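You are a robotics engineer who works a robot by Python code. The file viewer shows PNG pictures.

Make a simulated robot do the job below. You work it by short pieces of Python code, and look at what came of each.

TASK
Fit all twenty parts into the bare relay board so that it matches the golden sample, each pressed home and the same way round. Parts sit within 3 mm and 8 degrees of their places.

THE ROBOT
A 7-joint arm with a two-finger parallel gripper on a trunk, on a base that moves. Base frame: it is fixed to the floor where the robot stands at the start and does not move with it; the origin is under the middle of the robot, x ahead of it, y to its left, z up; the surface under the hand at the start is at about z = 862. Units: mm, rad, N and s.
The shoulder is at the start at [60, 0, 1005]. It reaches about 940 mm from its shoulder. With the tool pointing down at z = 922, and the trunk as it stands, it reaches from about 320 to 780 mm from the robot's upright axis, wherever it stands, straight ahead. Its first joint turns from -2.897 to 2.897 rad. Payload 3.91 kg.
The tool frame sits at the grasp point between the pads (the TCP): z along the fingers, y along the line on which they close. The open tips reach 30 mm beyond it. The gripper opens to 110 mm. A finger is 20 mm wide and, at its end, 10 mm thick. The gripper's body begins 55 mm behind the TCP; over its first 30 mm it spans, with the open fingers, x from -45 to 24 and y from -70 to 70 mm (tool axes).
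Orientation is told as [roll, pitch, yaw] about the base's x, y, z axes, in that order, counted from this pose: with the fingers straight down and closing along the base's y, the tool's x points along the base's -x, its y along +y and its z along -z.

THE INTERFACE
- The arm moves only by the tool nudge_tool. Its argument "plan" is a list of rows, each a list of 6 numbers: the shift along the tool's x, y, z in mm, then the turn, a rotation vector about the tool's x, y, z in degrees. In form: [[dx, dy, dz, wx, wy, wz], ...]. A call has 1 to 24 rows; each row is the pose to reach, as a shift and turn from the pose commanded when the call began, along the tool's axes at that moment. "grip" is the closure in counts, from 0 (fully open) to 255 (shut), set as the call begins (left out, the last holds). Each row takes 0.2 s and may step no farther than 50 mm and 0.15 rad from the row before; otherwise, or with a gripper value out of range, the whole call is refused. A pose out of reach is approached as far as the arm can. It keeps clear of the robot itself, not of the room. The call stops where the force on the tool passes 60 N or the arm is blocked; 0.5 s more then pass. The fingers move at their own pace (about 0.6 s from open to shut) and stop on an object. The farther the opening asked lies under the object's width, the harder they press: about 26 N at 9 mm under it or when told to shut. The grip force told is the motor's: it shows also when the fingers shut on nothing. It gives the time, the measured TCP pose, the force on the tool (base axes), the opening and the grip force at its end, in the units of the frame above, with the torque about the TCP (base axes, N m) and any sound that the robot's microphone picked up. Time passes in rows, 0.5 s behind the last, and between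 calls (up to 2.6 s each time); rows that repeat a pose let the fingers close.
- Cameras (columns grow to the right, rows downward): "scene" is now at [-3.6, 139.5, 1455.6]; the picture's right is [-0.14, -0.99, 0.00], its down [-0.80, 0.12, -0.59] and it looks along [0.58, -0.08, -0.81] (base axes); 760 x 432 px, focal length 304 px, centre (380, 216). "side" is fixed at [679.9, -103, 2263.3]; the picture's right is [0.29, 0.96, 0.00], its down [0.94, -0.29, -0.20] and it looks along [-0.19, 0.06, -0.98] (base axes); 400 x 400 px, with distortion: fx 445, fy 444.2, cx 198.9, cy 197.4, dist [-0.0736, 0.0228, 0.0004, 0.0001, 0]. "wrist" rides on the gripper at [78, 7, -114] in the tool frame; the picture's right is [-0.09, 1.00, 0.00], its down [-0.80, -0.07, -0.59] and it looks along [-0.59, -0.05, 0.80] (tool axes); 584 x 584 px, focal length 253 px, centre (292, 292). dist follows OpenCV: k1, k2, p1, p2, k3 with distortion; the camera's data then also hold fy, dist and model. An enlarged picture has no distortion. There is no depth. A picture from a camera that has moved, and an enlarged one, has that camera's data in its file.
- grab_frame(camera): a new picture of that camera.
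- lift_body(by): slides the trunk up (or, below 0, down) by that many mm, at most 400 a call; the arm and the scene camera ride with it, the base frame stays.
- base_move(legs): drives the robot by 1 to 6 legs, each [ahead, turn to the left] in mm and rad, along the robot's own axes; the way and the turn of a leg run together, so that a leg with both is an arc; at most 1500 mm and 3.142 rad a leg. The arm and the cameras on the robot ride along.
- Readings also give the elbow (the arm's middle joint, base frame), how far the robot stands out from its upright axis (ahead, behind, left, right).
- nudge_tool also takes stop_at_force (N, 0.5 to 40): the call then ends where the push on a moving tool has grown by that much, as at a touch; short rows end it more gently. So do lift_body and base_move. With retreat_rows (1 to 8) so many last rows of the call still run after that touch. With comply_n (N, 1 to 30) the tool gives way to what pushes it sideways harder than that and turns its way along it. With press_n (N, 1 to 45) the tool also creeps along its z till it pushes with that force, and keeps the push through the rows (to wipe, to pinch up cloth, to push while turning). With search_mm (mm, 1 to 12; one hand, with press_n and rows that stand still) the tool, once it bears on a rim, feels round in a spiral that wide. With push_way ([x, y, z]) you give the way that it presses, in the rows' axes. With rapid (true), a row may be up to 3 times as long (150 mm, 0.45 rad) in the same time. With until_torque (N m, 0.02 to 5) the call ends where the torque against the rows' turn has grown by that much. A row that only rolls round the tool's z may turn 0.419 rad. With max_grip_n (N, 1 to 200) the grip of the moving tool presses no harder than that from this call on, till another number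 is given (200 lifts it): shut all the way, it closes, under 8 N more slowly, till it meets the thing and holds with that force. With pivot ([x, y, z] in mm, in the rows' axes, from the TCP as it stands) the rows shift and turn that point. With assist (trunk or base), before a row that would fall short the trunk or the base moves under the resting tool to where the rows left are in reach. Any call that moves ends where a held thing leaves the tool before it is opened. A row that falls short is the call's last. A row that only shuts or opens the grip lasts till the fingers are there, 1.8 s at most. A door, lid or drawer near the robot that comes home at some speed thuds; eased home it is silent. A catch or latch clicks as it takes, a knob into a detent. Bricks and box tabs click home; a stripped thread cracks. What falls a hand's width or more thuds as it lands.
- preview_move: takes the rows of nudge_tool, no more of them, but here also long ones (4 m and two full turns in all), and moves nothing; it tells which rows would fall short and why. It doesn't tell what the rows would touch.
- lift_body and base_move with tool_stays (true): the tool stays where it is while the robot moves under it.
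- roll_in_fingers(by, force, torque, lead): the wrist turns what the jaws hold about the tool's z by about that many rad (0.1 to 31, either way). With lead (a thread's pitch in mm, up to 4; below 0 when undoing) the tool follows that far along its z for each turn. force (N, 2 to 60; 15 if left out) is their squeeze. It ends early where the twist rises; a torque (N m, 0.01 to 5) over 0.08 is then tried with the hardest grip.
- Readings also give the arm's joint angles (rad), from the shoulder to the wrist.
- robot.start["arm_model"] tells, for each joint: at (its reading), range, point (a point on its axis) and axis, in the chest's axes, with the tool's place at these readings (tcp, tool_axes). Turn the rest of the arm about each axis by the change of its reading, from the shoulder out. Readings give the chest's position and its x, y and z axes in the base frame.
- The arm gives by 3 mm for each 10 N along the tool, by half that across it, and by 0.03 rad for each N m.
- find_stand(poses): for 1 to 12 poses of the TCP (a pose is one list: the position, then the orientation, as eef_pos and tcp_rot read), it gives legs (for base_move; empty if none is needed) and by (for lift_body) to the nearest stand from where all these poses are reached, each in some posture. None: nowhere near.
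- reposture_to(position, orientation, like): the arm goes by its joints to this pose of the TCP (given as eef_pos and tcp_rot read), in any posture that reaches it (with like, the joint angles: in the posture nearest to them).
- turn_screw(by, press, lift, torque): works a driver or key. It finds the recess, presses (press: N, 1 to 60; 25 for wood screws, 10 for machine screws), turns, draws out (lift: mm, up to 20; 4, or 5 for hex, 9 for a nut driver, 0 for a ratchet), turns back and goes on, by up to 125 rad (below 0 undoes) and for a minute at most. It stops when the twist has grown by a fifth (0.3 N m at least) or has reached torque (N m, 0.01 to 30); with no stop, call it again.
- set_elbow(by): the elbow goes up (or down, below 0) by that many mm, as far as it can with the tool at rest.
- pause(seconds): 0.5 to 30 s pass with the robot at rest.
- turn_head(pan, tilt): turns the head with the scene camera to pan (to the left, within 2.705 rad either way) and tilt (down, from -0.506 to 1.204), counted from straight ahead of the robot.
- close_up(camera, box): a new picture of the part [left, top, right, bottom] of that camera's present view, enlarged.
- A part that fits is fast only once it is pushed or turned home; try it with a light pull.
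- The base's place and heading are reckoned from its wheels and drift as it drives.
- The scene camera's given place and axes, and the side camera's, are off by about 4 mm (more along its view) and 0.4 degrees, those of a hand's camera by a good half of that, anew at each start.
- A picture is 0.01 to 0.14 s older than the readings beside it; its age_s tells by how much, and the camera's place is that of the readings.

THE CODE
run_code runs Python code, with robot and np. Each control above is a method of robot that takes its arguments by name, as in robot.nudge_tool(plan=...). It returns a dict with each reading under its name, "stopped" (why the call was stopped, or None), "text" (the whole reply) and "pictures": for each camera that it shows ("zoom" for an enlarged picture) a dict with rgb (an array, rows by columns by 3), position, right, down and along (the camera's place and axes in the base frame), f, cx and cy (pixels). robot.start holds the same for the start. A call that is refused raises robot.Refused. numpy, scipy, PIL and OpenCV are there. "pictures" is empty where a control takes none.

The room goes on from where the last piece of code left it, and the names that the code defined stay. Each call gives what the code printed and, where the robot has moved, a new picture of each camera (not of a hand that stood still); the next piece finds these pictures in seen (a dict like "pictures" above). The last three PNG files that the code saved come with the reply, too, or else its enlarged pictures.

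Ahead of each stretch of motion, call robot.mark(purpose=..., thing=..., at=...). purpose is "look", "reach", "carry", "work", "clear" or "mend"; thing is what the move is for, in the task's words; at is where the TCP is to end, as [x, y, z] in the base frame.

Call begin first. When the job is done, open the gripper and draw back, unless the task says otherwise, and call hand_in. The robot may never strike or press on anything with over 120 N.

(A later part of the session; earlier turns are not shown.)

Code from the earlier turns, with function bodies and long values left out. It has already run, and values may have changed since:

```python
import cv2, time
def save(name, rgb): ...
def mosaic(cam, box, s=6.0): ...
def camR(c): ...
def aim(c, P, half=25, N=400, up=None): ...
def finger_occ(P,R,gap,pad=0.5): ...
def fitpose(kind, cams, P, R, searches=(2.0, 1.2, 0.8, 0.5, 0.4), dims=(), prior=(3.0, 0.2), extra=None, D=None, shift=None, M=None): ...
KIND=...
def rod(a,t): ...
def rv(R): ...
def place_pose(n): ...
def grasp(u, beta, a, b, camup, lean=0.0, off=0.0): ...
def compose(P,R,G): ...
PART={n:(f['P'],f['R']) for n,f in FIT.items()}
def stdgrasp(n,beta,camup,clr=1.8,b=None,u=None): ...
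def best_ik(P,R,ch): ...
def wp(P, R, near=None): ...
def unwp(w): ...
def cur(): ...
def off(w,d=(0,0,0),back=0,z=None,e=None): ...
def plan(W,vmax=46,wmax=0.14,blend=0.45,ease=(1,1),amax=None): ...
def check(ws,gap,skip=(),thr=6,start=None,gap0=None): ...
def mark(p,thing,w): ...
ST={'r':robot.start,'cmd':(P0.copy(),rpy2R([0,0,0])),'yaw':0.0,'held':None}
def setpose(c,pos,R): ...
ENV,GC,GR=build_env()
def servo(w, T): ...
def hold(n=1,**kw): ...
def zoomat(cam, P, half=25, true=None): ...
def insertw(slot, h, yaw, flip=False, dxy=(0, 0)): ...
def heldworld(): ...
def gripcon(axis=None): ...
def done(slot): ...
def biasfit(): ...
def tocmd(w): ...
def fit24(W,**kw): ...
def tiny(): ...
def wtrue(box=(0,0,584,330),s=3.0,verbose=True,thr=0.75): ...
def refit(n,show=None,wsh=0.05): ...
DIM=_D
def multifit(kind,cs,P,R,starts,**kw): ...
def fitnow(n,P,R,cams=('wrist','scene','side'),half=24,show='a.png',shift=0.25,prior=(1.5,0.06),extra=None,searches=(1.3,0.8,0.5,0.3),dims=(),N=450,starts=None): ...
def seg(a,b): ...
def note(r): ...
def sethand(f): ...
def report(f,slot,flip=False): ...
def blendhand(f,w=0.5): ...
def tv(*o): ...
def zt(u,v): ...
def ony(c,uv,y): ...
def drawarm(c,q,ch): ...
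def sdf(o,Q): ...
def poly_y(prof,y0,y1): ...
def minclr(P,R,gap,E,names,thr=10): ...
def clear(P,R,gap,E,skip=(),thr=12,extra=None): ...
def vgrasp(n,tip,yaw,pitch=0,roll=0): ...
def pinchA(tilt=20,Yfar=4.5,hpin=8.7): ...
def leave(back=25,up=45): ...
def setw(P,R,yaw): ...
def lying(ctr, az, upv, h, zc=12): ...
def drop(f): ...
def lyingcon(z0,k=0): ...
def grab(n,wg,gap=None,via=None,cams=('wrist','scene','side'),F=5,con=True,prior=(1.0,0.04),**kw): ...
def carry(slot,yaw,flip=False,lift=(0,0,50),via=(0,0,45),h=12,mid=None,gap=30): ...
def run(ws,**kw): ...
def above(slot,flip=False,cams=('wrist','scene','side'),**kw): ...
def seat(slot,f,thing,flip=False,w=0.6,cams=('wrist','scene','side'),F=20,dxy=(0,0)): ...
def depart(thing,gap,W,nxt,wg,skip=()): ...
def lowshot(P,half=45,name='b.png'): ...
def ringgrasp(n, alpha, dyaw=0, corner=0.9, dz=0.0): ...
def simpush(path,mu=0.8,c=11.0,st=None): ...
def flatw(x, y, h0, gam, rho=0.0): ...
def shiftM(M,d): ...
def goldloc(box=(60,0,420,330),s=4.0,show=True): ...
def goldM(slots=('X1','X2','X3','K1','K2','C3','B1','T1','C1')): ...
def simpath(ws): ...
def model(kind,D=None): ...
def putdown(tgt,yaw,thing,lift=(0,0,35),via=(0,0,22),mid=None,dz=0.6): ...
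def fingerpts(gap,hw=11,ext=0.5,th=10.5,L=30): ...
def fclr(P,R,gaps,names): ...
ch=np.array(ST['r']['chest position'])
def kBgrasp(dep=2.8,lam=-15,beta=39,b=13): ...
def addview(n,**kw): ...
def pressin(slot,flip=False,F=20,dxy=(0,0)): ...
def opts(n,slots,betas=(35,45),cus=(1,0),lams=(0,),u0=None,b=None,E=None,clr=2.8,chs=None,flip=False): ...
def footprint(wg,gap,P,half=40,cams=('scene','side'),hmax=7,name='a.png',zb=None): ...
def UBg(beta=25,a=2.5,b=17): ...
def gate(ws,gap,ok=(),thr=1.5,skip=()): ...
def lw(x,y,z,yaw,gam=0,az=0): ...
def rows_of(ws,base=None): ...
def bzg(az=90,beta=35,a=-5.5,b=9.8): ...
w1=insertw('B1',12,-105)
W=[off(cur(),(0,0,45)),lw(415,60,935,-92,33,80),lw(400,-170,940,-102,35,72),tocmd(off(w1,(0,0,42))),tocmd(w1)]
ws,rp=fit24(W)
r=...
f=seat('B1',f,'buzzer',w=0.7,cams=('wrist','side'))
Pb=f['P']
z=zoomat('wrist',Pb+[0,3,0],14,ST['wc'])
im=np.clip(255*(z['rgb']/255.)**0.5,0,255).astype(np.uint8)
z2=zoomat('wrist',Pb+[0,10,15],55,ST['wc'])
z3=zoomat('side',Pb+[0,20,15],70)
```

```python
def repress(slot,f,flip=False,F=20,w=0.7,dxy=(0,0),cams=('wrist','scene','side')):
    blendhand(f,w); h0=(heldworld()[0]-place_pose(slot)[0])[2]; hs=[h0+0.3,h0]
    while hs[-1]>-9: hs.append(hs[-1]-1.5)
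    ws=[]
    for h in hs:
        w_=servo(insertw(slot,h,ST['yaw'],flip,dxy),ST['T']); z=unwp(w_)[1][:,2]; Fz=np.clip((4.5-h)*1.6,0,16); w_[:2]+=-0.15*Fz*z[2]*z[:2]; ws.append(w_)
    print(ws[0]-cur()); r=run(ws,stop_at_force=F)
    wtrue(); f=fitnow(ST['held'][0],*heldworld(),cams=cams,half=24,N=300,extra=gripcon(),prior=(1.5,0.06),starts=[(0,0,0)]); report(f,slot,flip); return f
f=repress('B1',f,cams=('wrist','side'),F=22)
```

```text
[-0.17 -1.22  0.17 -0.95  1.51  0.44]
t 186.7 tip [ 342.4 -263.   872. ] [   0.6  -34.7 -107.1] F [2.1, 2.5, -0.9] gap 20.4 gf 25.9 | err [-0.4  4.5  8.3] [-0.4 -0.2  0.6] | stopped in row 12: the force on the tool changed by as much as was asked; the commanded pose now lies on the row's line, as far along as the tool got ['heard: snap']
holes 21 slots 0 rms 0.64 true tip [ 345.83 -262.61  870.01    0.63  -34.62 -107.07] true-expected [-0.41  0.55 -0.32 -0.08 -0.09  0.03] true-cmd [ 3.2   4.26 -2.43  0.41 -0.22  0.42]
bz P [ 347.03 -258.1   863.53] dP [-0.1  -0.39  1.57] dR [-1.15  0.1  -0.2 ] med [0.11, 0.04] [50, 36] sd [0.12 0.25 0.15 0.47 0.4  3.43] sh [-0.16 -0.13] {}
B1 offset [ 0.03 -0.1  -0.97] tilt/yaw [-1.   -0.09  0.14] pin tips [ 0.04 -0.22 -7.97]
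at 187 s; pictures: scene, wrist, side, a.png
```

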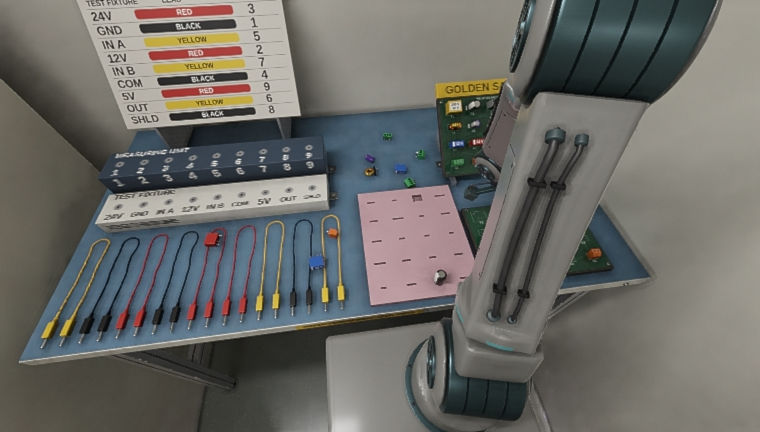

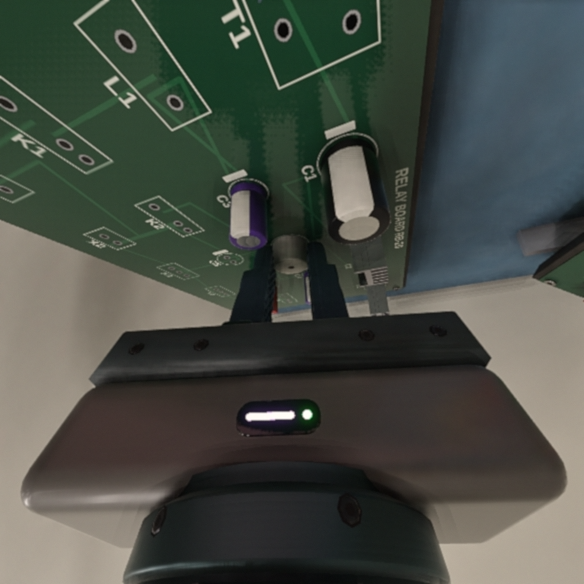

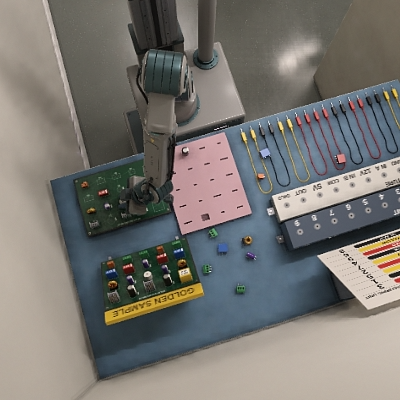

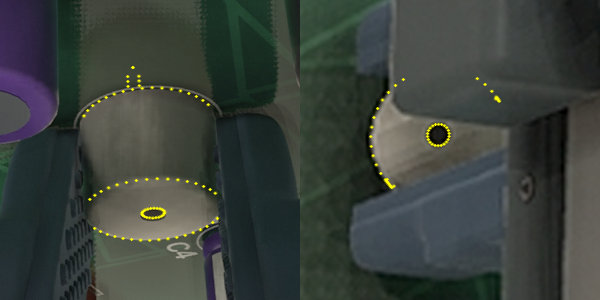

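```python
done('B1'); BIAS=biasfit()[0]; print(BIAS)
opts('bA',('K1',),betas=(35,45,50),cus=(1,0))
opts('bB',('K4',),betas=(35,40,45),cus=(1,0))
opts('rB',('K2',),betas=(35,45),cus=(1,0))
```

```text
[ 2.64  0.13 -2.27  1.94  0.04 -1.54]
bA l0 b35 cu1 grasp [580.   3. 859.   2.  56. 170.] {'fing/table': 0.2} ik 0.15
     K1 [  0. -35. 180.] {} ik 0.31
bA l0 b35 cu0 grasp [580.   3. 859.  -2. -56. -10.] {'cam/table': -2.3, 'cam/foam': -5.8, 'fing/table': 0.2} ik 0.15
     K1 [ 0. 35.  0.] {} ik 0.42
bA l0 b45 cu1 grasp [580.   3. 858.   2.  46. 170.] {'fing/table': 0.2} ik 0.23
     K1 [  0. -45. 180.] {} ik 0.32
bA l0 b45 cu0 grasp [580.   3. 858.  -2. -46. -10.] {'fing/table': 0.2} ik 0.23
     K1 [ 0. 45.  0.] {} ik 0.51
bA l0 b50 cu1 grasp [580.   3. 857.   1.  41. 170.] {'fing/table': 0.3} ik 0.28
     K1 [  0. -50. 180.] {} ik 0.34
bA l0 b50 cu0 grasp [580.   3. 857.  -1. -41. -10.] {'fing/table': 0.3} ik 0.28
     K1 [ 0. 50.  0.] {} ik 0.55
bB l0 b35 cu1 grasp [ 323.  232.  863.   -0.   51. -173.] {'fing/table': 4.8} ik -0.67
     K4 [  0. -35. 180.] {} ik 0.59
bB l0 b35 cu0 grasp [323. 232. 863.   0. -51.   7.] {'fing/table': 4.8} ik -0.67
     K4 [ 0. 35.  0.] {} ik 0.80
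bB l0 b40 cu1 grasp [ 323.  232.  862.   -0.   46. -173.] {'fing/table': 4.8} ik -0.58
     K4 [  0. -40. 180.] {} ik 0.57
bB l0 b40 cu0 grasp [323. 232. 862.   0. -46.   7.] {'fing/table': 4.8} ik -0.58
     K4 [ 0. 40.  0.] {} ik 0.73
bB l0 b45 cu1 grasp [ 323.  232.  862.   -0.   41. -173.] {'fing/table': 4.9} ik -0.47
     K4 [  0. -45. 180.] {} ik 0.56
bB l0 b45 cu0 grasp [323. 232. 862.   0. -41.   7.] {'fing/table': 4.9} ik -0.47
     K4 [ 0. 45.  0.] {} ik 0.67
rB l0 b35 cu1 grasp [415. 468. 859.  -1.  56.  83.] {'body/fix': 2.0, 'fing/table': 0.1} ik -1.24
     K2 [  0. -35. 180.] {} ik 0.36
rB l0 b35 cu0 grasp [415. 468. 859.   1. -56. -97.] {'body/fix': 2.0, 'cam/table': -1.5, 'fing/table': 0.1} ik -1.35
     K2 [ 0. 35.  0.] {} ik 0.50
rB l0 b45 cu1 grasp [415. 468. 858.  -1.  46.  83.] {'fing/table': 0.2} ik -0.44
     K2 [  0. -45. 180.] {} ik 0.37
rB l0 b45 cu0 grasp [415. 468. 858.   1. -46. -97.] {'fing/table': 0.2} ik -0.35
     K2 [ 0. 45.  0.] {} ik 0.58
at 187 s; pictures: none, as the robot has not moved
```

```python
def mkg(n,beta,cu,near,clr=2.8,b=None,u=None):
    G,u,w=stdgrasp(n,beta,cu,clr=clr,b=b,u=u); return G,wp(*compose(*PART[n],G),near=near),w
G,wg,w=mkg('bA',48,0,-10,clr=2.9); print(wg,w,fclr(*unwp(wg),(w,w+6),('table',)),clear(*unwp(wg),w+8,ENV,skip=('bA',),thr=12))
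c=cur(); a=off(c,(-0.5,0,18),back=12)
W=[a,off(a,(6,18,32)),lw(470,-50,940,-60,32,110),tocmd(off(wg,(-12,0,52))),tocmd(off(wg,(0,0,22)))]
ws,rp=fit24(W)
if gate(ws,27,ok=('B1','board'),thr=1.5):
    mark('clear','buzzer',a); r=hold(1,gap=26)
    mark('reach','blue relay',wg); r=run(ws[:4],rapid=rp); r=run(ws[4:],rapid=rp,gap=w+7); wtrue(); im,f=refit('bA'); save('a.png',im)
```

```text
[579.97   3.11 857.68  -1.45 -43.2  -10.34] 28.8 {'table': np.float64(0.27299950643759985)} {'fing/table': 0.3}
17 {'fing/B1': (0.8, 0)} (0.23, 0, 4) every row is in reach
t 187.3 tip [ 339.9 -265.   871.8] [   0.1  -34.2 -107.3] F [0.5, 0.3, 2.2] gap 26.4 gf 0.0 | err [-2.7  1.8 -0.6] [0.2 0.  0.1] |  ['mean force: [1.26, 0.77, 0.44]']
  (resync position)
t 188.6 tip [ 386.3 -190.3  934.1] [ -1.1 -33.3 -94. ] F [0.8, 0.0, -0.2] gap 26.4 gf 0.0 | err [ 3.  -1.1 -0.2] [ 0.2 -0.4  0.1] |  []
  (resync position)
t 191.6 tip [578.3   5.1 882.4] [ -0.8 -43.2 -10.8] F [0.3, -0.7, 0.1] gap 35.2 gf 0.0 | err [-1.5  2.5  0.3] [ 0.5 -0.1  0. ] |  []
holes 0 slots 0 rms 0.00 true tip [578.3    5.25 881.03  -0.68 -43.19 -10.88] true-expected [0. 0. 0. 0. 0. 0.] true-cmd [-0.85  1.78 -1.24  0.76  0.   -0.54]
bA P [592.18   1.01 854.41] dP [ 0.39  0.33 -0.18] dR [ 0.86  0.17 -0.04] med [0.08, 0.13, 0.18, 0.14] sh [0.04 0.01 0.14 0.41 0.42 0.24 0.26 0.29]
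at 192 s; pictures: scene, wrist, side, a.png
```

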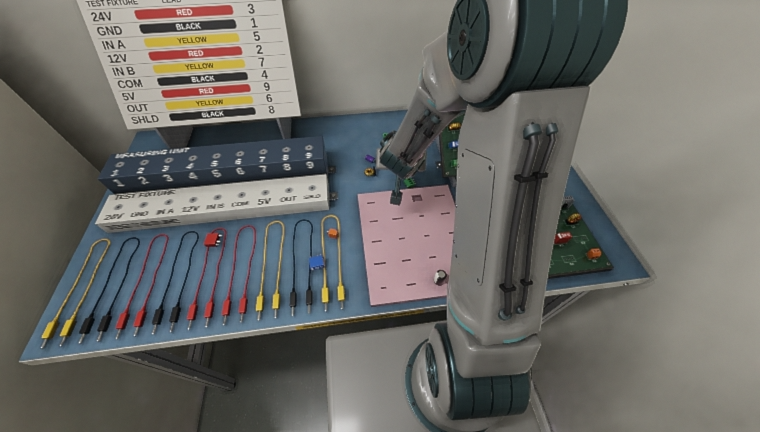

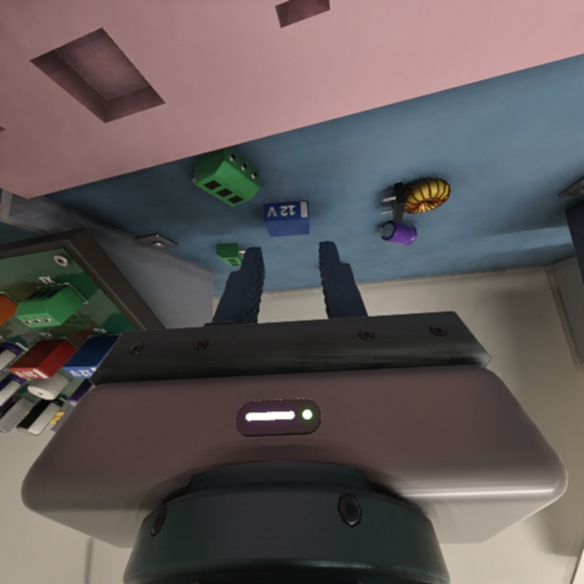

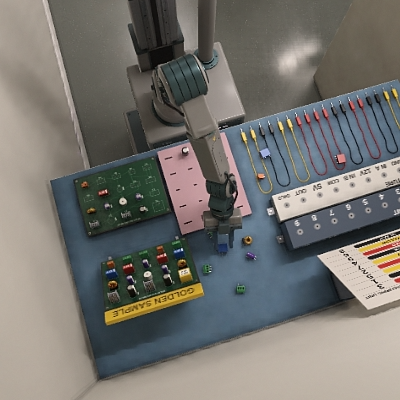

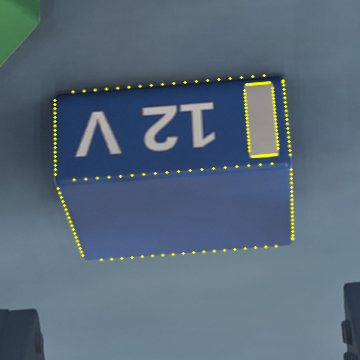

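```python
def relfit(n,cons=None):
    # pose of the part as the hand camera alone sees it
    P,R=PART[n]; ctr=P+R@[0,0,DIM[KIND[n]].get('h',30)/2-3]; z=zoomat('wrist',ctr,32,ST['wc']); c=aim(z,ctr,30,560); c['name']='wrist'; c['occ']=finger_occ(*ST['T'],ST['r']['finger_gap'])
    f=fitpose(KIND[n],[c],P,R,searches=(1.2,0.8,0.5,0.3),shift=[1e-3],prior=(1.5,0.01),extra=cons); print(n,'rel dP',f['P']-P,np.degrees(rv(f['R']@R.T)),f['med'],f['sd']); return f
f=relfit('bA',lambda P,R,D:[R[2,2]/0.003,R[2,1]/0.003]); print(f['P'],f['R'][2])
save('b.png',np.hstack([addview(n,wsh=0.6) for n in('g1','g2','LA','pA')]))
LOW4=setpose(mosaic('wrist',[150,240,584,330],4.0),ST['wc']['position'],camR(ST['wc']))
PART['bA']=(f['P'],f['R']); G,wg,w=mkg('bA',48,0,-10,clr=3.0); zt_=f['P'][2]-6.25; print(wg,'bench seen at',zt_,fclr(*unwp(wg),(w,w+6),('table',)))
f=grab('bA',wg,F=4)
```

```text
bA rel dP [ 0.33  0.02 -0.23] [0.35 0.55 0.14] [0.06] [0.2  0.06 0.11 0.16 0.13 0.13]
[592.51   1.02 854.18] [ 1. -0. -0.]
g1 P [528.14 -20.22 854.98] dP [-0.02  0.05  0.17] dR [-0.22  0.05 -0.05] med [0.09, 0.06, 0.07, 0.07] sh [ 0.39  0.06 -0.05  0.1   0.15 -0.04  0.09  0.03]
g2 P [629.68 -56.77 855.28] dP [0.15 0.04 0.42] dR [ 1.14 -1.07 -0.21] med [0.09, 0.08, 0.1, 0.1] sh [ 0.3  -0.02  0.07  0.03  0.08 -0.06 -0.01 -0.  ]
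LA P [580.93  70.76 855.41] dP [-0.2   0.03  0.29] dR [ 0.28  0.25 -0.02] med [0.07, 0.18, 0.07, 0.08] sh [ 0.45  0.06 -0.02 -0.1  -0.08  0.01  0.19 -0.  ]
pA P [637.72  88.35 855.59] dP [ 0.26  0.13 -0.43] dR [-4.81 -4.91 -0.37] med [0.04, 0.15, 0.1, 0.14] sh [ 0.56  0.41 -0.01  0.13  0.12 -0.06  0.05  0.08]
[580.73   3.36 857.57  -0.01 -42.25 -11.21] bench seen at 847.9326415123604 {'table': np.float64(0.8004872891880268)}
t 193.3 tip [579.4   2.2 860.4] [ -0.8 -42.2 -10.9] F [-0.7, -1.5, 0.0] gap 35.2 gf 0.0 | err [-2.1  0.7  1.6] [-0.   0.1 -0.2] |  []
t 193.9 tip [579.4   2.5 860.3] [ -0.2 -42.2 -11.2] F [-0.3, -0.7, 0.4] gap 27.6 gf 25.7 | err [-1.4  0.5  0.9] [ 0.4 -0.  -0.1] |  ['mean force: [0.21, 0.17, 0.33]']
holes 0 slots 1 rms 0.02 true tip [580.34   2.5  858.91  -0.21 -42.3  -11.15] true-expected [-0.66 -0.57 -0.5  -0.01  0.01  0.  ] true-cmd [-0.39  0.64 -0.53  0.55 -0.03 -0.46]
bA P [591.43  -0.11 855.25] dP [-1.09 -1.13  1.06] dR [-0.08 -0.86 -0.31] med [0.1, None, 0.18] [120, 0, 99] sd [0.19 0.08 0.08 0.24 0.17 0.22] sh [ 0.   -0.   -0.03 -0.06] {}
in hand [-5.95 -0.38 40.38] [-0.08 -0.86 -0.31]
at 194 s; pictures: scene, wrist, side, b.png, a.png
```

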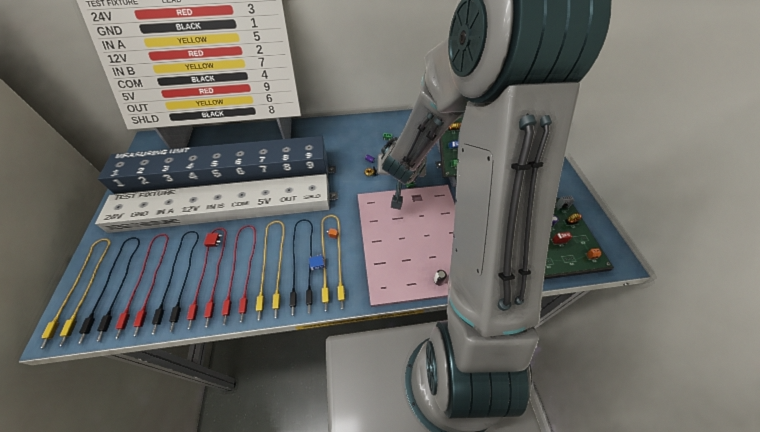

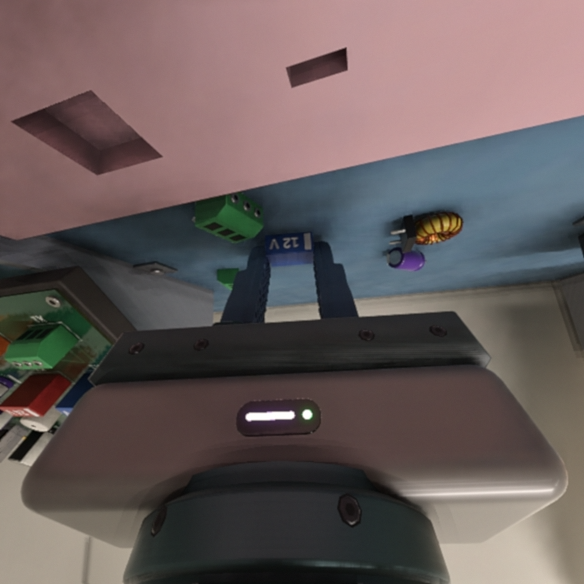

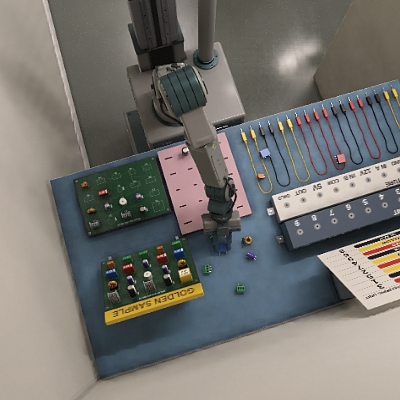

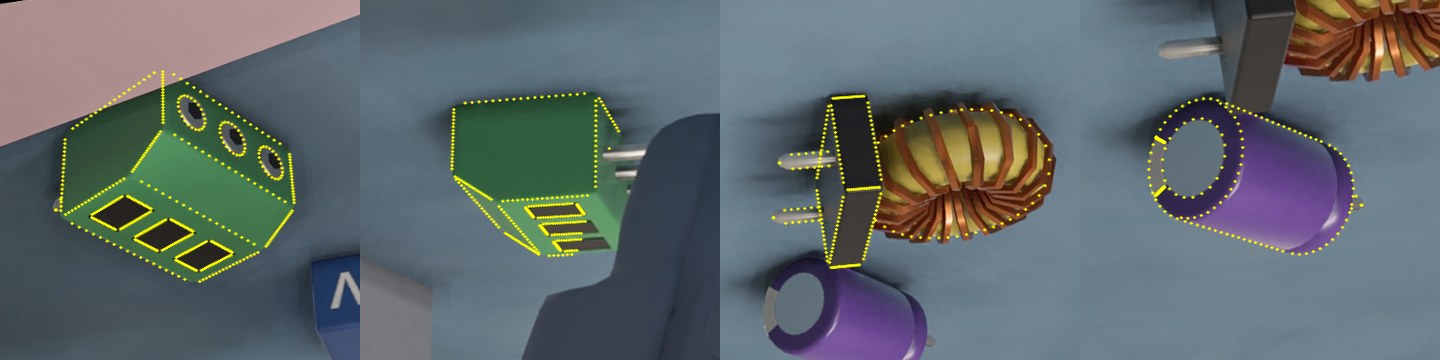

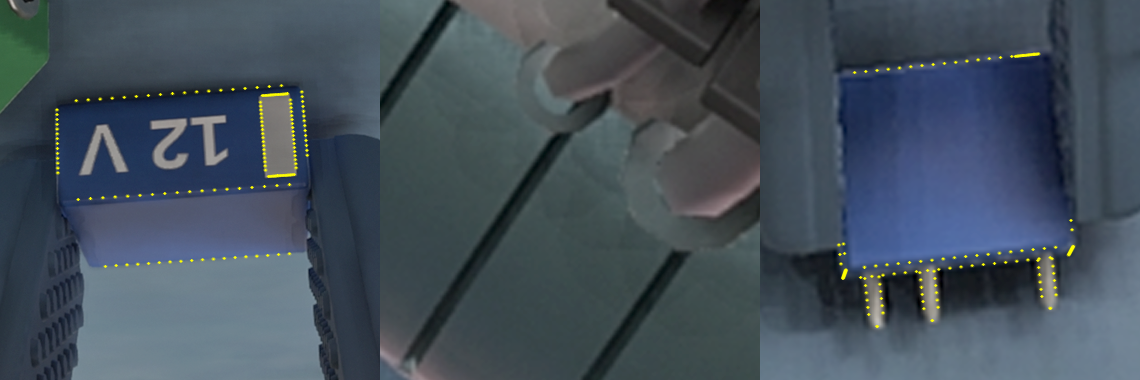

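```python
w1=insertw('K1',12,0); print(w1,clear(*unwp(insertw('K1',0,0)),34,ENV,thr=9))
W=[off(cur(),(0,0,50)),tocmd(off(w1,(10,8,45))),tocmd(w1)]
ws,rp=fit24(W)
if gate(ws,28,ok=('table',)):
    mark('carry','blue relay',insertw('K1',0,0)); r=run(ws,rapid=rp); f=above('K1')
```

```text
[ 305.89 -153.66  887.81    0.38   48.82    0.52] {'fing/board': 2.7}
16 {'held/board': (4.8, 15)} (0.27, 0, 4) every row is in reach
t 198.6 tip [ 302.5 -151.5  886.6] [ 0.9 48.8  0.9] F [-0.1, -0.2, -0.3] gap 27.6 gf 26.2 | err [-0.8  2.2 -1. ] [ 0.4  0.  -0. ] |  []
holes 18 slots 5 rms 0.43 true tip [ 304.69 -151.5   885.79    0.9    49.01    0.9 ] true-expected [-1.03  1.22 -0.67  0.06  0.11  0.  ] true-cmd [ 1.66  1.43 -1.43  0.53  0.19  0.38]
bA P [ 300.87 -151.7   875.16] dP [0.11 0.08 0.67] dR [0.3  0.98 0.34] med [0.06, 0.13, 0.07] [121, 164, 94] sd [0.08 0.05 0.2  0.17 0.13 0.15] sh [ 0.1   0.3   0.06 -0.05] {}
K1 offset [-1.13  2.3  10.66] tilt/yaw [0.64 1.18 0.32] pin tips [-1.28  2.38  3.66]
at 199 s; pictures: scene, wrist, side, a.png
```

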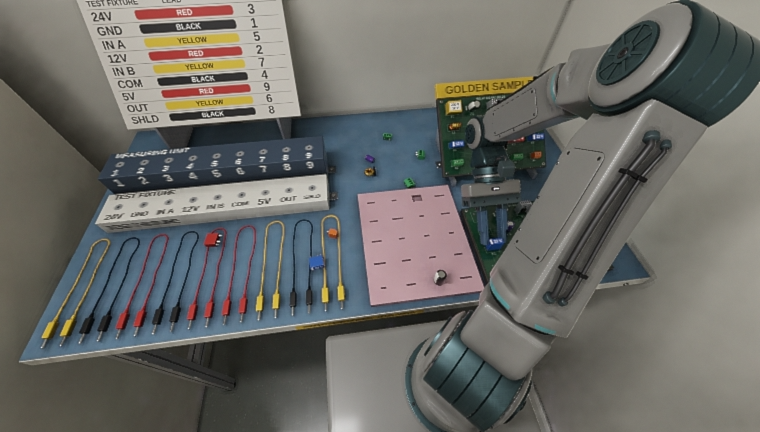

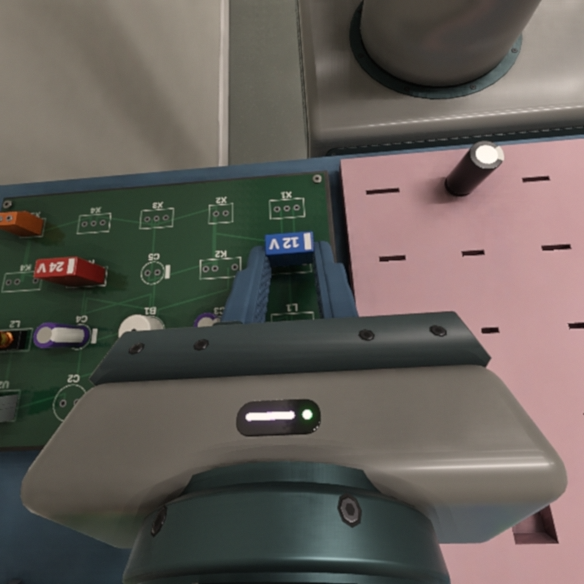

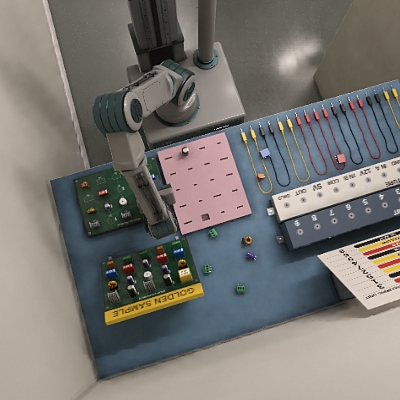

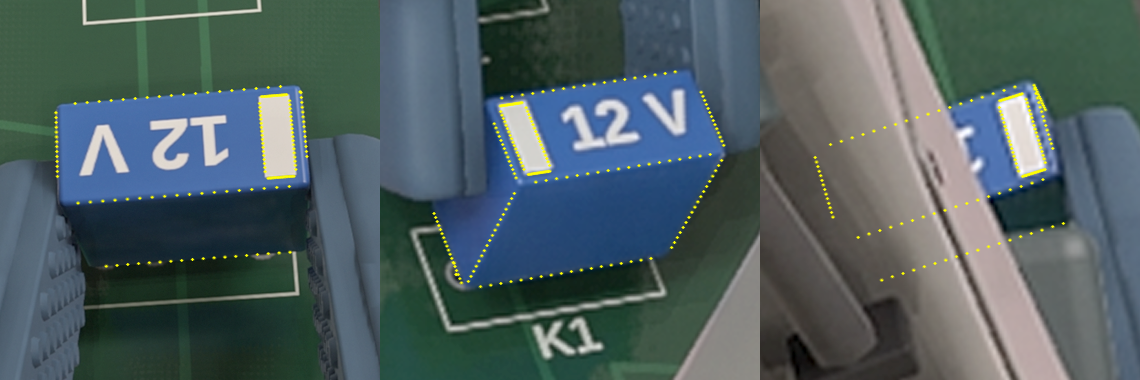

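```python
f=seat('K1',f,'blue relay',w=0.8,cams=('wrist','scene'))
```

```text
t 202.0 tip [ 303.  -155.5  876.1] [-0.  48.  -0.1] F [-0.8, 2.0, 1.6] gap 27.6 gf 25.7 | err [ 0.3 -0.5  9. ] [ 0.3  0.2 -0.1] | stopped in row 15: the force on the tool changed by as much as was asked; the commanded pose now lies on the row's line, as far along as the tool got ['heard: snap']
holes 18 slots 4 rms 0.77 true tip [ 305.76 -153.93  875.23    0.03   48.14   -0.11] true-expected [-0.82 -0.34  0.03 -0.04  0.18 -0.04] true-cmd [ 2.38  1.19 -0.84  0.53  0.3   0.27]
bA P [ 302.2  -154.21  864.69] dP [0.11 0.02 0.28] dR [0.03 0.13 0.06] med [0.06, 0.11] [120, 163] sd [0.08 0.05 0.2  0.17 0.14 0.15] sh [-0.08  0.26] {}
K1 offset [ 0.2  -0.21  0.19] tilt/yaw [ 0.04  0.23 -0.04] pin tips [ 0.17 -0.21 -6.81]
at 202 s; pictures: scene, wrist, side, a.png
```

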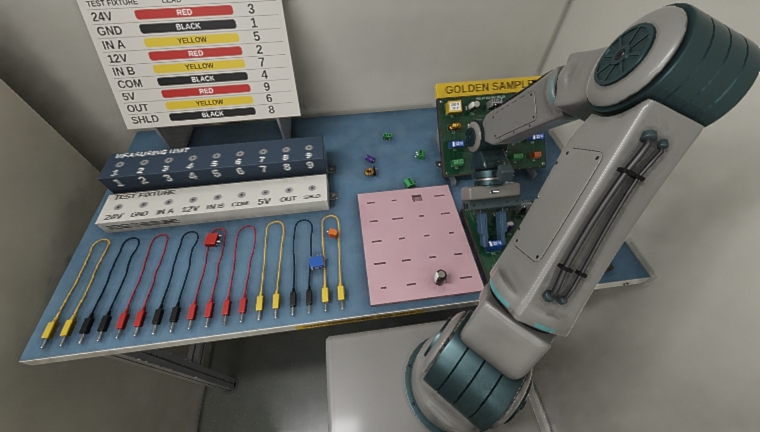

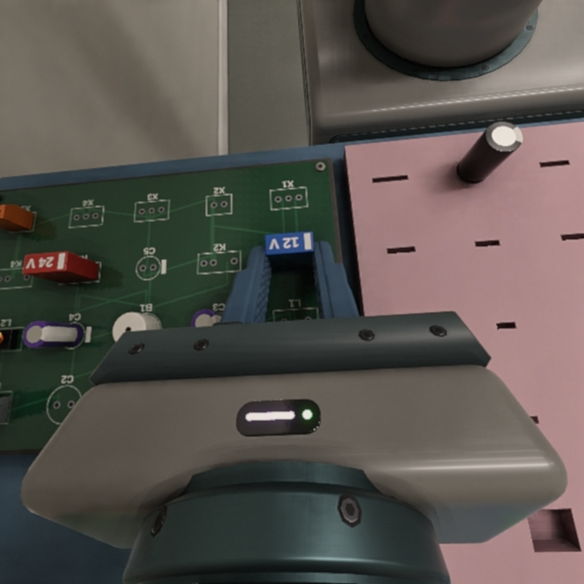

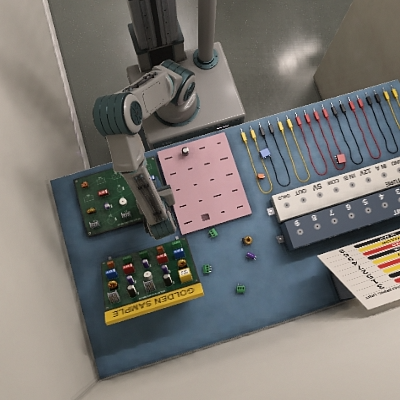

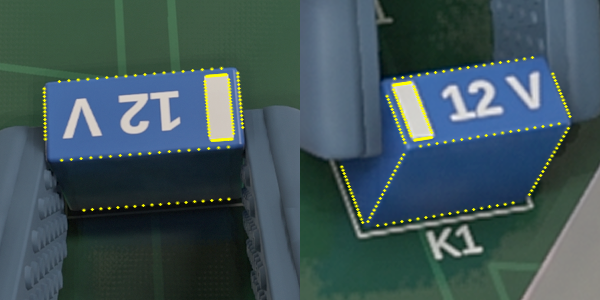

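```python
done('K1')
im=addview('kA',wsh=0.1); save('a.png',im)
def kAg(beta=40,a=-3,b=17,az=0):
    u=rod((0,0,1),np.radians(az))@np.array([1.,0,0]); G=grasp(u,beta,a,b,0); return G,wp(*compose(*PART['kA'],G),near=0)
for beta in(30,35,40,45):
    G,wg=kAg(beta); Pi,Ri=compose(*place_pose('C2'),G); pre=off(wg,(0,0,8),back=28); up=off(wg,(0,0,45))
    print(beta,wg.round(),clear(*unwp(wg),30,ENV,skip=('kA',),thr=10),[round(best_ik(*unwp(x),ch)[0],2) for x in(wg,pre,up)],'|',clear(Pi,Ri,28,ENV,thr=25),round(best_ik(Pi,Ri,ch)[0],2))
```

```text
kA P [246.21 -19.71 860.23] dP [ 0.16  0.1  -0.18] dR [ 0.41 -0.22  6.2 ] med [0.06, 0.21, 0.12] sh [ 0.01 -0.01 -0.15 -0.16  0.29 -0.03]
30 [243. -20. 877.   1.  29.   0.] {} [np.float64(0.09), np.float64(0.15), np.float64(0.13)] | {'fing/board': 11.2, 'fing/U2': 15.5, 'fing/U1': 15.5} 0.74
35 [243. -20. 877.   1.  34.   1.] {} [np.float64(0.13), np.float64(0.2), np.float64(0.17)] | {'fing/board': 10.4, 'fing/U2': 15.5, 'fing/U1': 15.5} 0.66
40 [243. -20. 877.   1.  39.   1.] {'fing/foam': 9.5} [np.float64(0.17), np.float64(0.24), np.float64(0.2)] | {'fing/board': 9.6, 'fing/U2': 15.5, 'fing/U1': 15.5} 0.59
45 [243. -20. 877.   1.  44.   1.] {'fing/foam': 8.8} [np.float64(0.21), np.float64(0.29), np.float64(0.24)] | {'wrist/gold': 24.2, 'fing/table': 24.4, 'fing/board': 8.9, 'fing/U2': 15.5, 'fing/U1': 15.5} 0.51
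at 202 s; pictures: a.png
```

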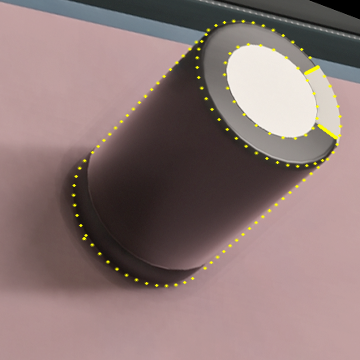

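```python
G,wg=kAg(42); c=cur(); a=off(c,(0,0,16),back=16)
W=[a,off(a,(-4,25,14)),tocmd(off(wg,(0,-12,8),back=36)),tocmd(off(wg,(0,0,2),back=25))]
ws,rp=fit24(W)
if gate(ws,34,ok=('K1','board','kA'),thr=1.5) and check(ws,34).get('fing/kA',(9,))[0]>2.5:
    mark('clear','blue relay',a); r=hold(1,gap=34)
    mark('reach','black capacitor',wg); r=run(ws,rapid=rp); wtrue(); im,f=refit('kA'); save('a.png',im)
```

```text
7 {'fing/K1': (1.5, 0)} (0.24, 6, 4) every row is in reach
t 202.6 tip [ 302.1 -155.9  874.7] [-0.  48.  -0.1] F [0.4, 0.9, -0.4] gap 33.8 gf 0.1 | err [-1.2 -0.9 -1.4] [ 0.3  0.2 -0.1] |  ['mean force: [-0.13, 0.51, 0.3]']
t 204.4 tip [256.1 -21.6 897.4] [ 0.8 41.4  0.9] F [0.6, -0.2, -0.4] gap 33.8 gf 0.2 | err [-1.4 -1.5 -0.3] [ 0.1 -0.1  0.1] |  []
holes 7 slots 3 rms 0.27 true tip [257.67 -21.05 897.38   0.81  41.43   0.88] true-expected [ 0.84  0.24  0.96  0.02 -0.03 -0.07] true-cmd [ 0.81 -0.36 -0.24  0.19 -0.07  0.26]
kA P [246.03 -19.86 860.09] dP [-0.18 -0.15 -0.14] dR [-0.08  0.44  0.44] med [0.1, 0.19, 0.13, 0.06] sh [-0.01 -0.   -0.24 -0.12  0.17 -0.15  0.2  -0.07]
at 204 s; pictures: scene, wrist, side, a.png
```

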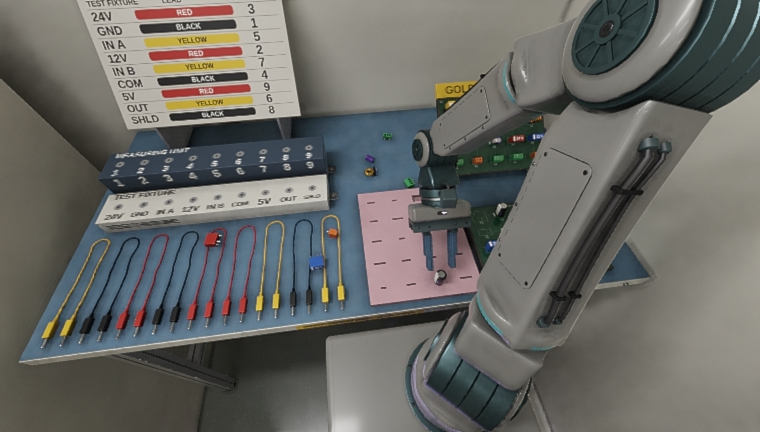

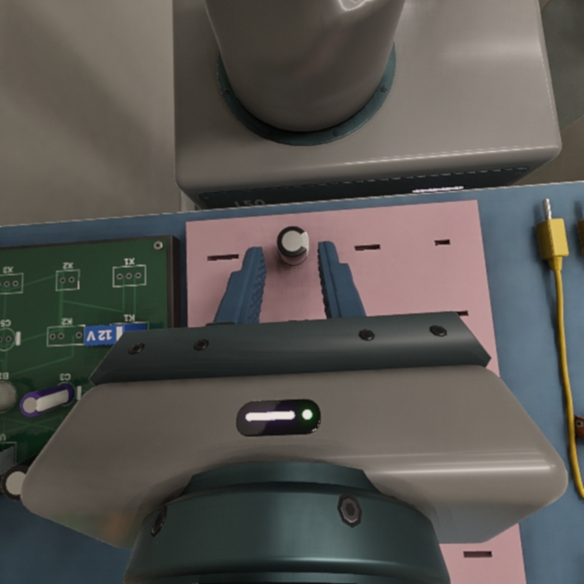

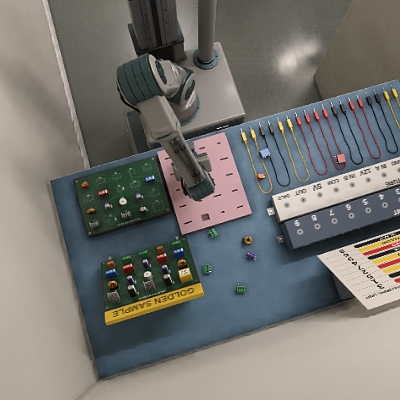

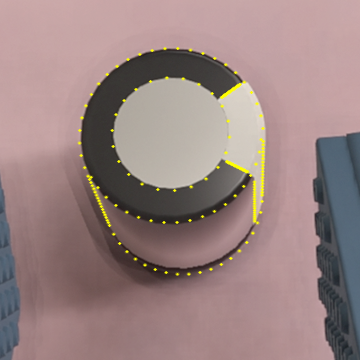

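```python
G,wg=kAg(42); wc=servo(wg,ST['T']); f=grab('kA',wg,gap=29,via=off(wc,(0,0,0),back=13),F=4)
if f:
    w1=insertw('C2',12,0); c=cur()
    W=[off(c,(0,0,14)),off(c,(8,-4,56)),tocmd(off(w1,(-8,10,42))),tocmd(w1)]
    ws=plan([W[0]],vmax=5,ease=(1,0))
    ws2,rp=fit24(W); ws=ws+[x for x in ws2 if x[2]>c[2]+18 or np.linalg.norm(x[:2]-c[:2])>20]
    print(np.array(ws)[:8,:3].round(1))
    if gate(ws,21,ok=('foam',)):
        mark('carry','black capacitor',insertw('C2',0,0)); r=run(ws,rapid=rp); f=above('C2')
```

```text
t 206.4 tip [242.3 -20.5 875.7] [ 0.9 42.   0.9] F [-0.3, 0.3, -0.1] gap 28.9 gf 0.1 | err [ 0.1 -1.1 -1.6] [ 0.4 -0.  -0.2] |  []
t 207.0 tip [242.3 -20.5 875.6] [ 0.9 42.   0.9] F [-0.4, -0.1, 0.1] gap 20.7 gf 26.1 | err [ 0.1 -0.7 -1.1] [ 0.4 -0.  -0.2] |  ['mean force: [-0.19, -0.14, 0.0]']
holes 5 slots 3 rms 0.34 true tip [243.62 -19.8  876.24   0.93  42.03   0.93] true-expected [-0.78 -0.45  0.27 -0.12  0.02 -0.16] true-cmd [ 1.37  0.3  -0.44  0.59  0.02  0.19]
kA P [246.24 -19.94 860.22] dP [ 0.21 -0.09  0.13] dR [ 0.05 -0.25 -0.15] med [0.07, 0.07, 0.18] [138, 131, 63] sd [0.09 0.05 0.26 0.15 0.18 0.26] sh [ 0.26 -0.2   0.33 -0.02] {}
in hand [-12.67  -0.35  40.15] [ 0.05 -0.25 -0.15]
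Traceback (most recent call last):
  File "code135", line 6, in <module>
    ws2,rp=fit24(W); ws=ws+[x for x in ws2 if x[2]>c[2]+18 or np.linalg.norm(x[:2]-c[:2])>20]
                        ~~^~~~~~~~~~~~~~~~~~~~~~~~~~~~~~~~~~~~~~~~~~~~~~~~~~~~~~~~~~~~~~~~~~~
ValueError: operands could not be broadcast together with shapes (4,6) (11,6)
at 207 s; pictures: scene, wrist, side, a.png
```

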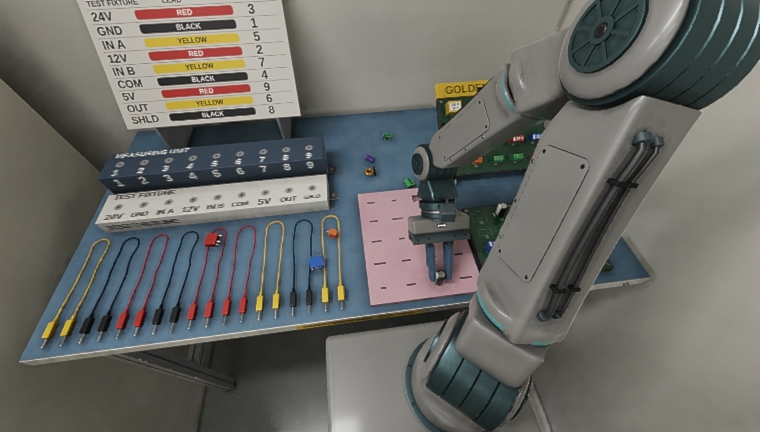

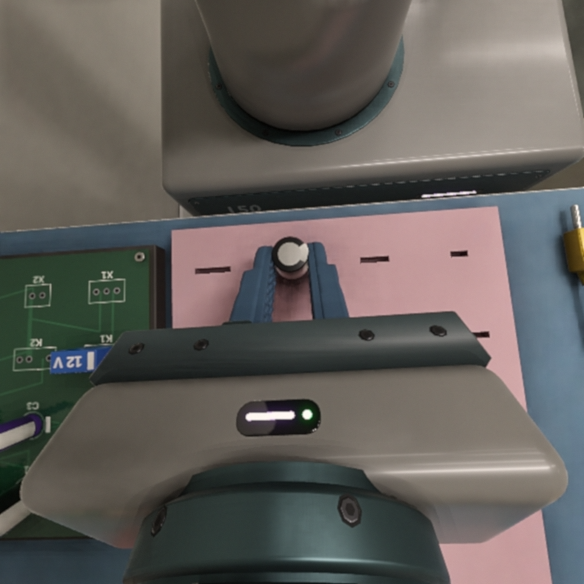

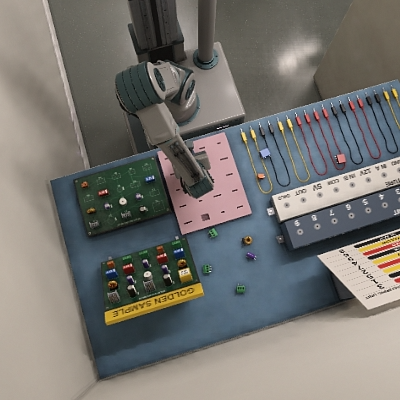

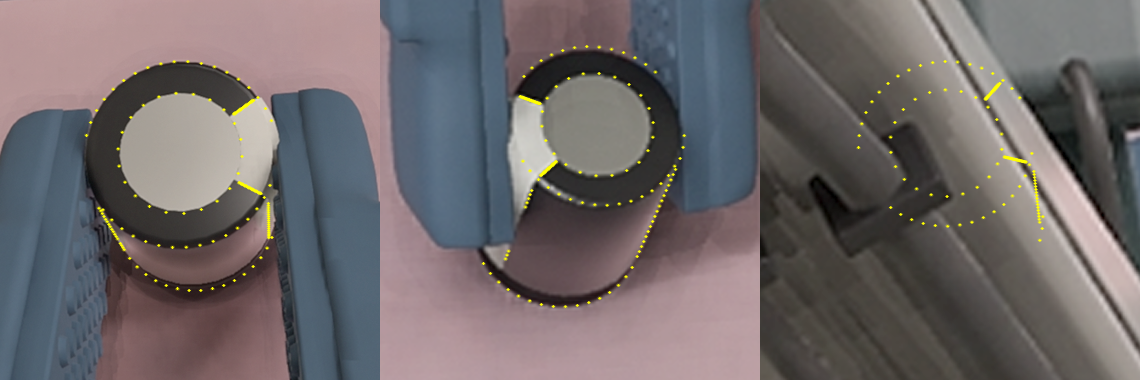

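```python
W=[off(c,(0,0,14)),off(c,(6,-3,58)),tocmd(off(w1,(-6,6,46))),tocmd(w1)]
ws2,rp=fit24(W); ws=[off(c,(0,0,3)),off(c,(0,0,9))]+[x for x in ws2 if x[2]>c[2]+14 or np.linalg.norm(x[:2]-c[:2])>20]
print(np.array(ws)[:,:3].round(1))
if gate(ws,21,ok=('foam',),thr=2.5):
    mark('carry','black capacitor',insertw('C2',0,0)); r=run(ws,rapid=rp); f=above('C2')
```

```text
[[ 242.3  -20.1  879.7]
 [ 242.3  -20.1  885.7]
 [ 245.8  -21.9  916.5]
 [ 262.1  -52.5  934.9]
 [ 280.2  -90.6  935.6]
 [ 298.2 -128.6  936.1]
 [ 316.3 -166.7  936.6]
 [ 334.3 -204.8  937.1]
 [ 352.3 -242.9  937.6]
 [ 370.4 -280.9  937. ]
 [ 383.3 -305.8  921.3]
 [ 386.1 -308.8  900.7]
 [ 387.2 -309.9  892.4]]
13 {'held/table': (6.0, 0), 'held/foam': (-5.2, 0), 'held/board': (4.7, 12)} (0.19, 0, 4) every row is in reach
t 210.0 tip [ 388.  -310.7  893.1] [ 0.6 42.3  0.3] F [0.2, -0.2, -0.8] gap 20.6 gf 25.8 | err [ 0.8 -0.9  0.8] [ 0.2 -0.   0.2] |  []
holes 21 slots 0 rms 0.45 true tip [ 390.21 -308.51  892.67    0.72   42.47    0.32] true-expected [0.45 0.58 1.2  0.1  0.05 0.02] true-cmd [2.67 1.71 0.   0.38 0.12 0.3 ]
kA P [ 392.39 -308.65  876.86] dP [-0.31  0.07  0.23] dR [0.37 0.95 3.32] med [0.05, 0.09, 0.17] [134, 88, 45] sd [0.06 0.05 0.23 0.15 0.17 0.29] sh [ 0.21  0.11 -0.01  0.19] {}
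C2 offset [ 0.39  1.35 12.36] tilt/yaw [0.65 1.08 3.35] pin tips [0.25 1.43 5.36]
at 210 s; pictures: scene, wrist, side, a.png
```

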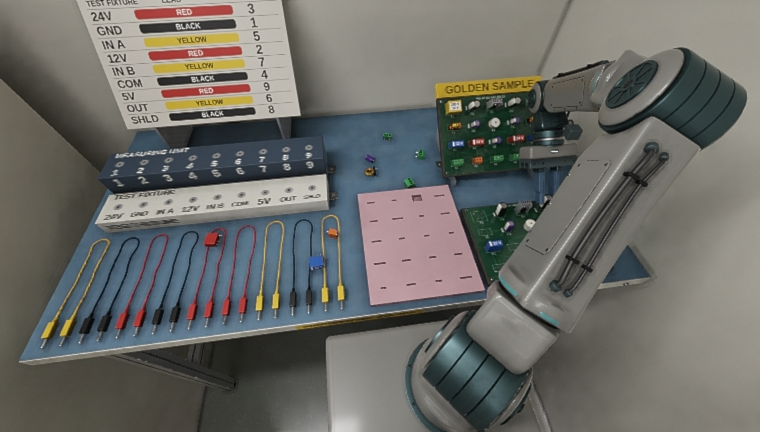

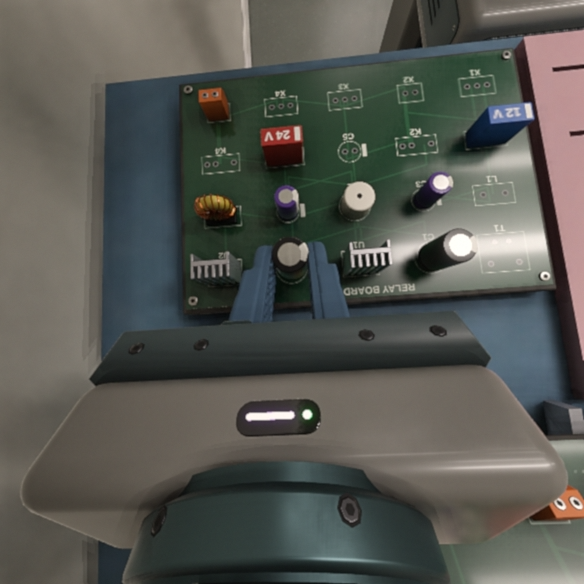

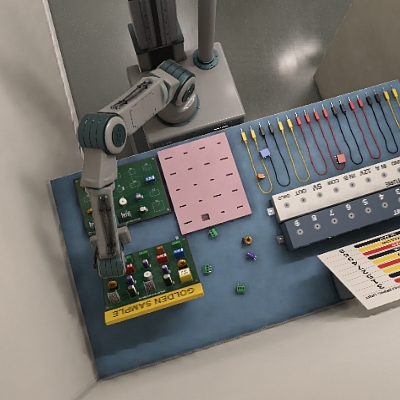

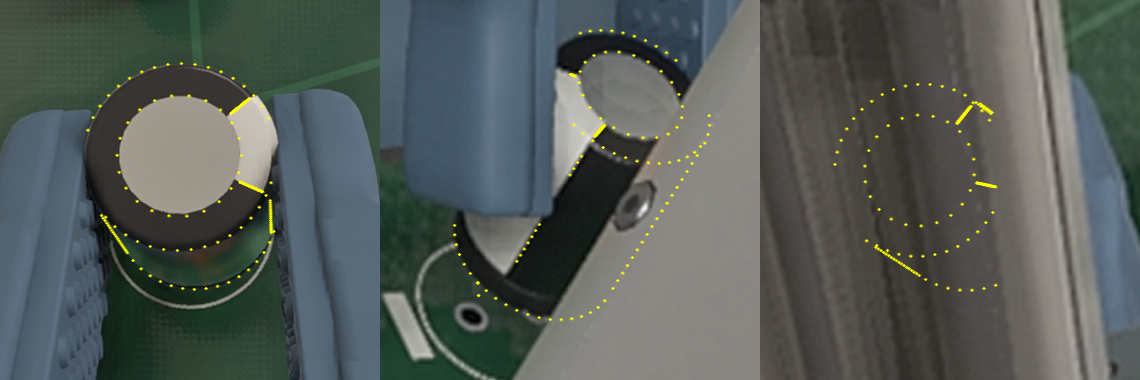

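```python
f=seat('C2',f,'black capacitor',w=0.85,cams=('wrist','scene'))
```

```text
t 213.3 tip [ 387.  -309.2  881.3] [-0.1 41.5 -3. ] F [1.0, 2.5, 1.2] gap 20.6 gf 26.0 | err [ 1.3  2.  10.7] [0.3 0.1 0.1] | stopped in row 14: the force on the tool changed by as much as was asked; the commanded pose now lies on the row's line, as far along as the tool got ['heard: snap']
holes 23 slots 0 rms 0.66 true tip [ 388.81 -309.66  880.53   -0.04   41.43   -3.14] true-expected [-0.25 -0.24  0.45 -0.11 -0.05 -0.04] true-cmd [ 2.37  1.59 -0.86  0.37  0.05  0.18]
kA P [ 391.85 -310.11  864.27] dP [ 0.54 -0.01 -0.45] dR [-0.05 -1.31  1.23] med [0.05, 0.07] [137, 86] sd [0.06 0.05 0.25 0.15 0.16 0.32] sh [ 0.05 -0.07] {}
C2 offset [-0.15 -0.11 -0.23] tilt/yaw [-0.05 -1.4   1.13] pin tips [ 0.02 -0.12 -7.22]
at 213 s; pictures: scene, wrist, side, a.png
```

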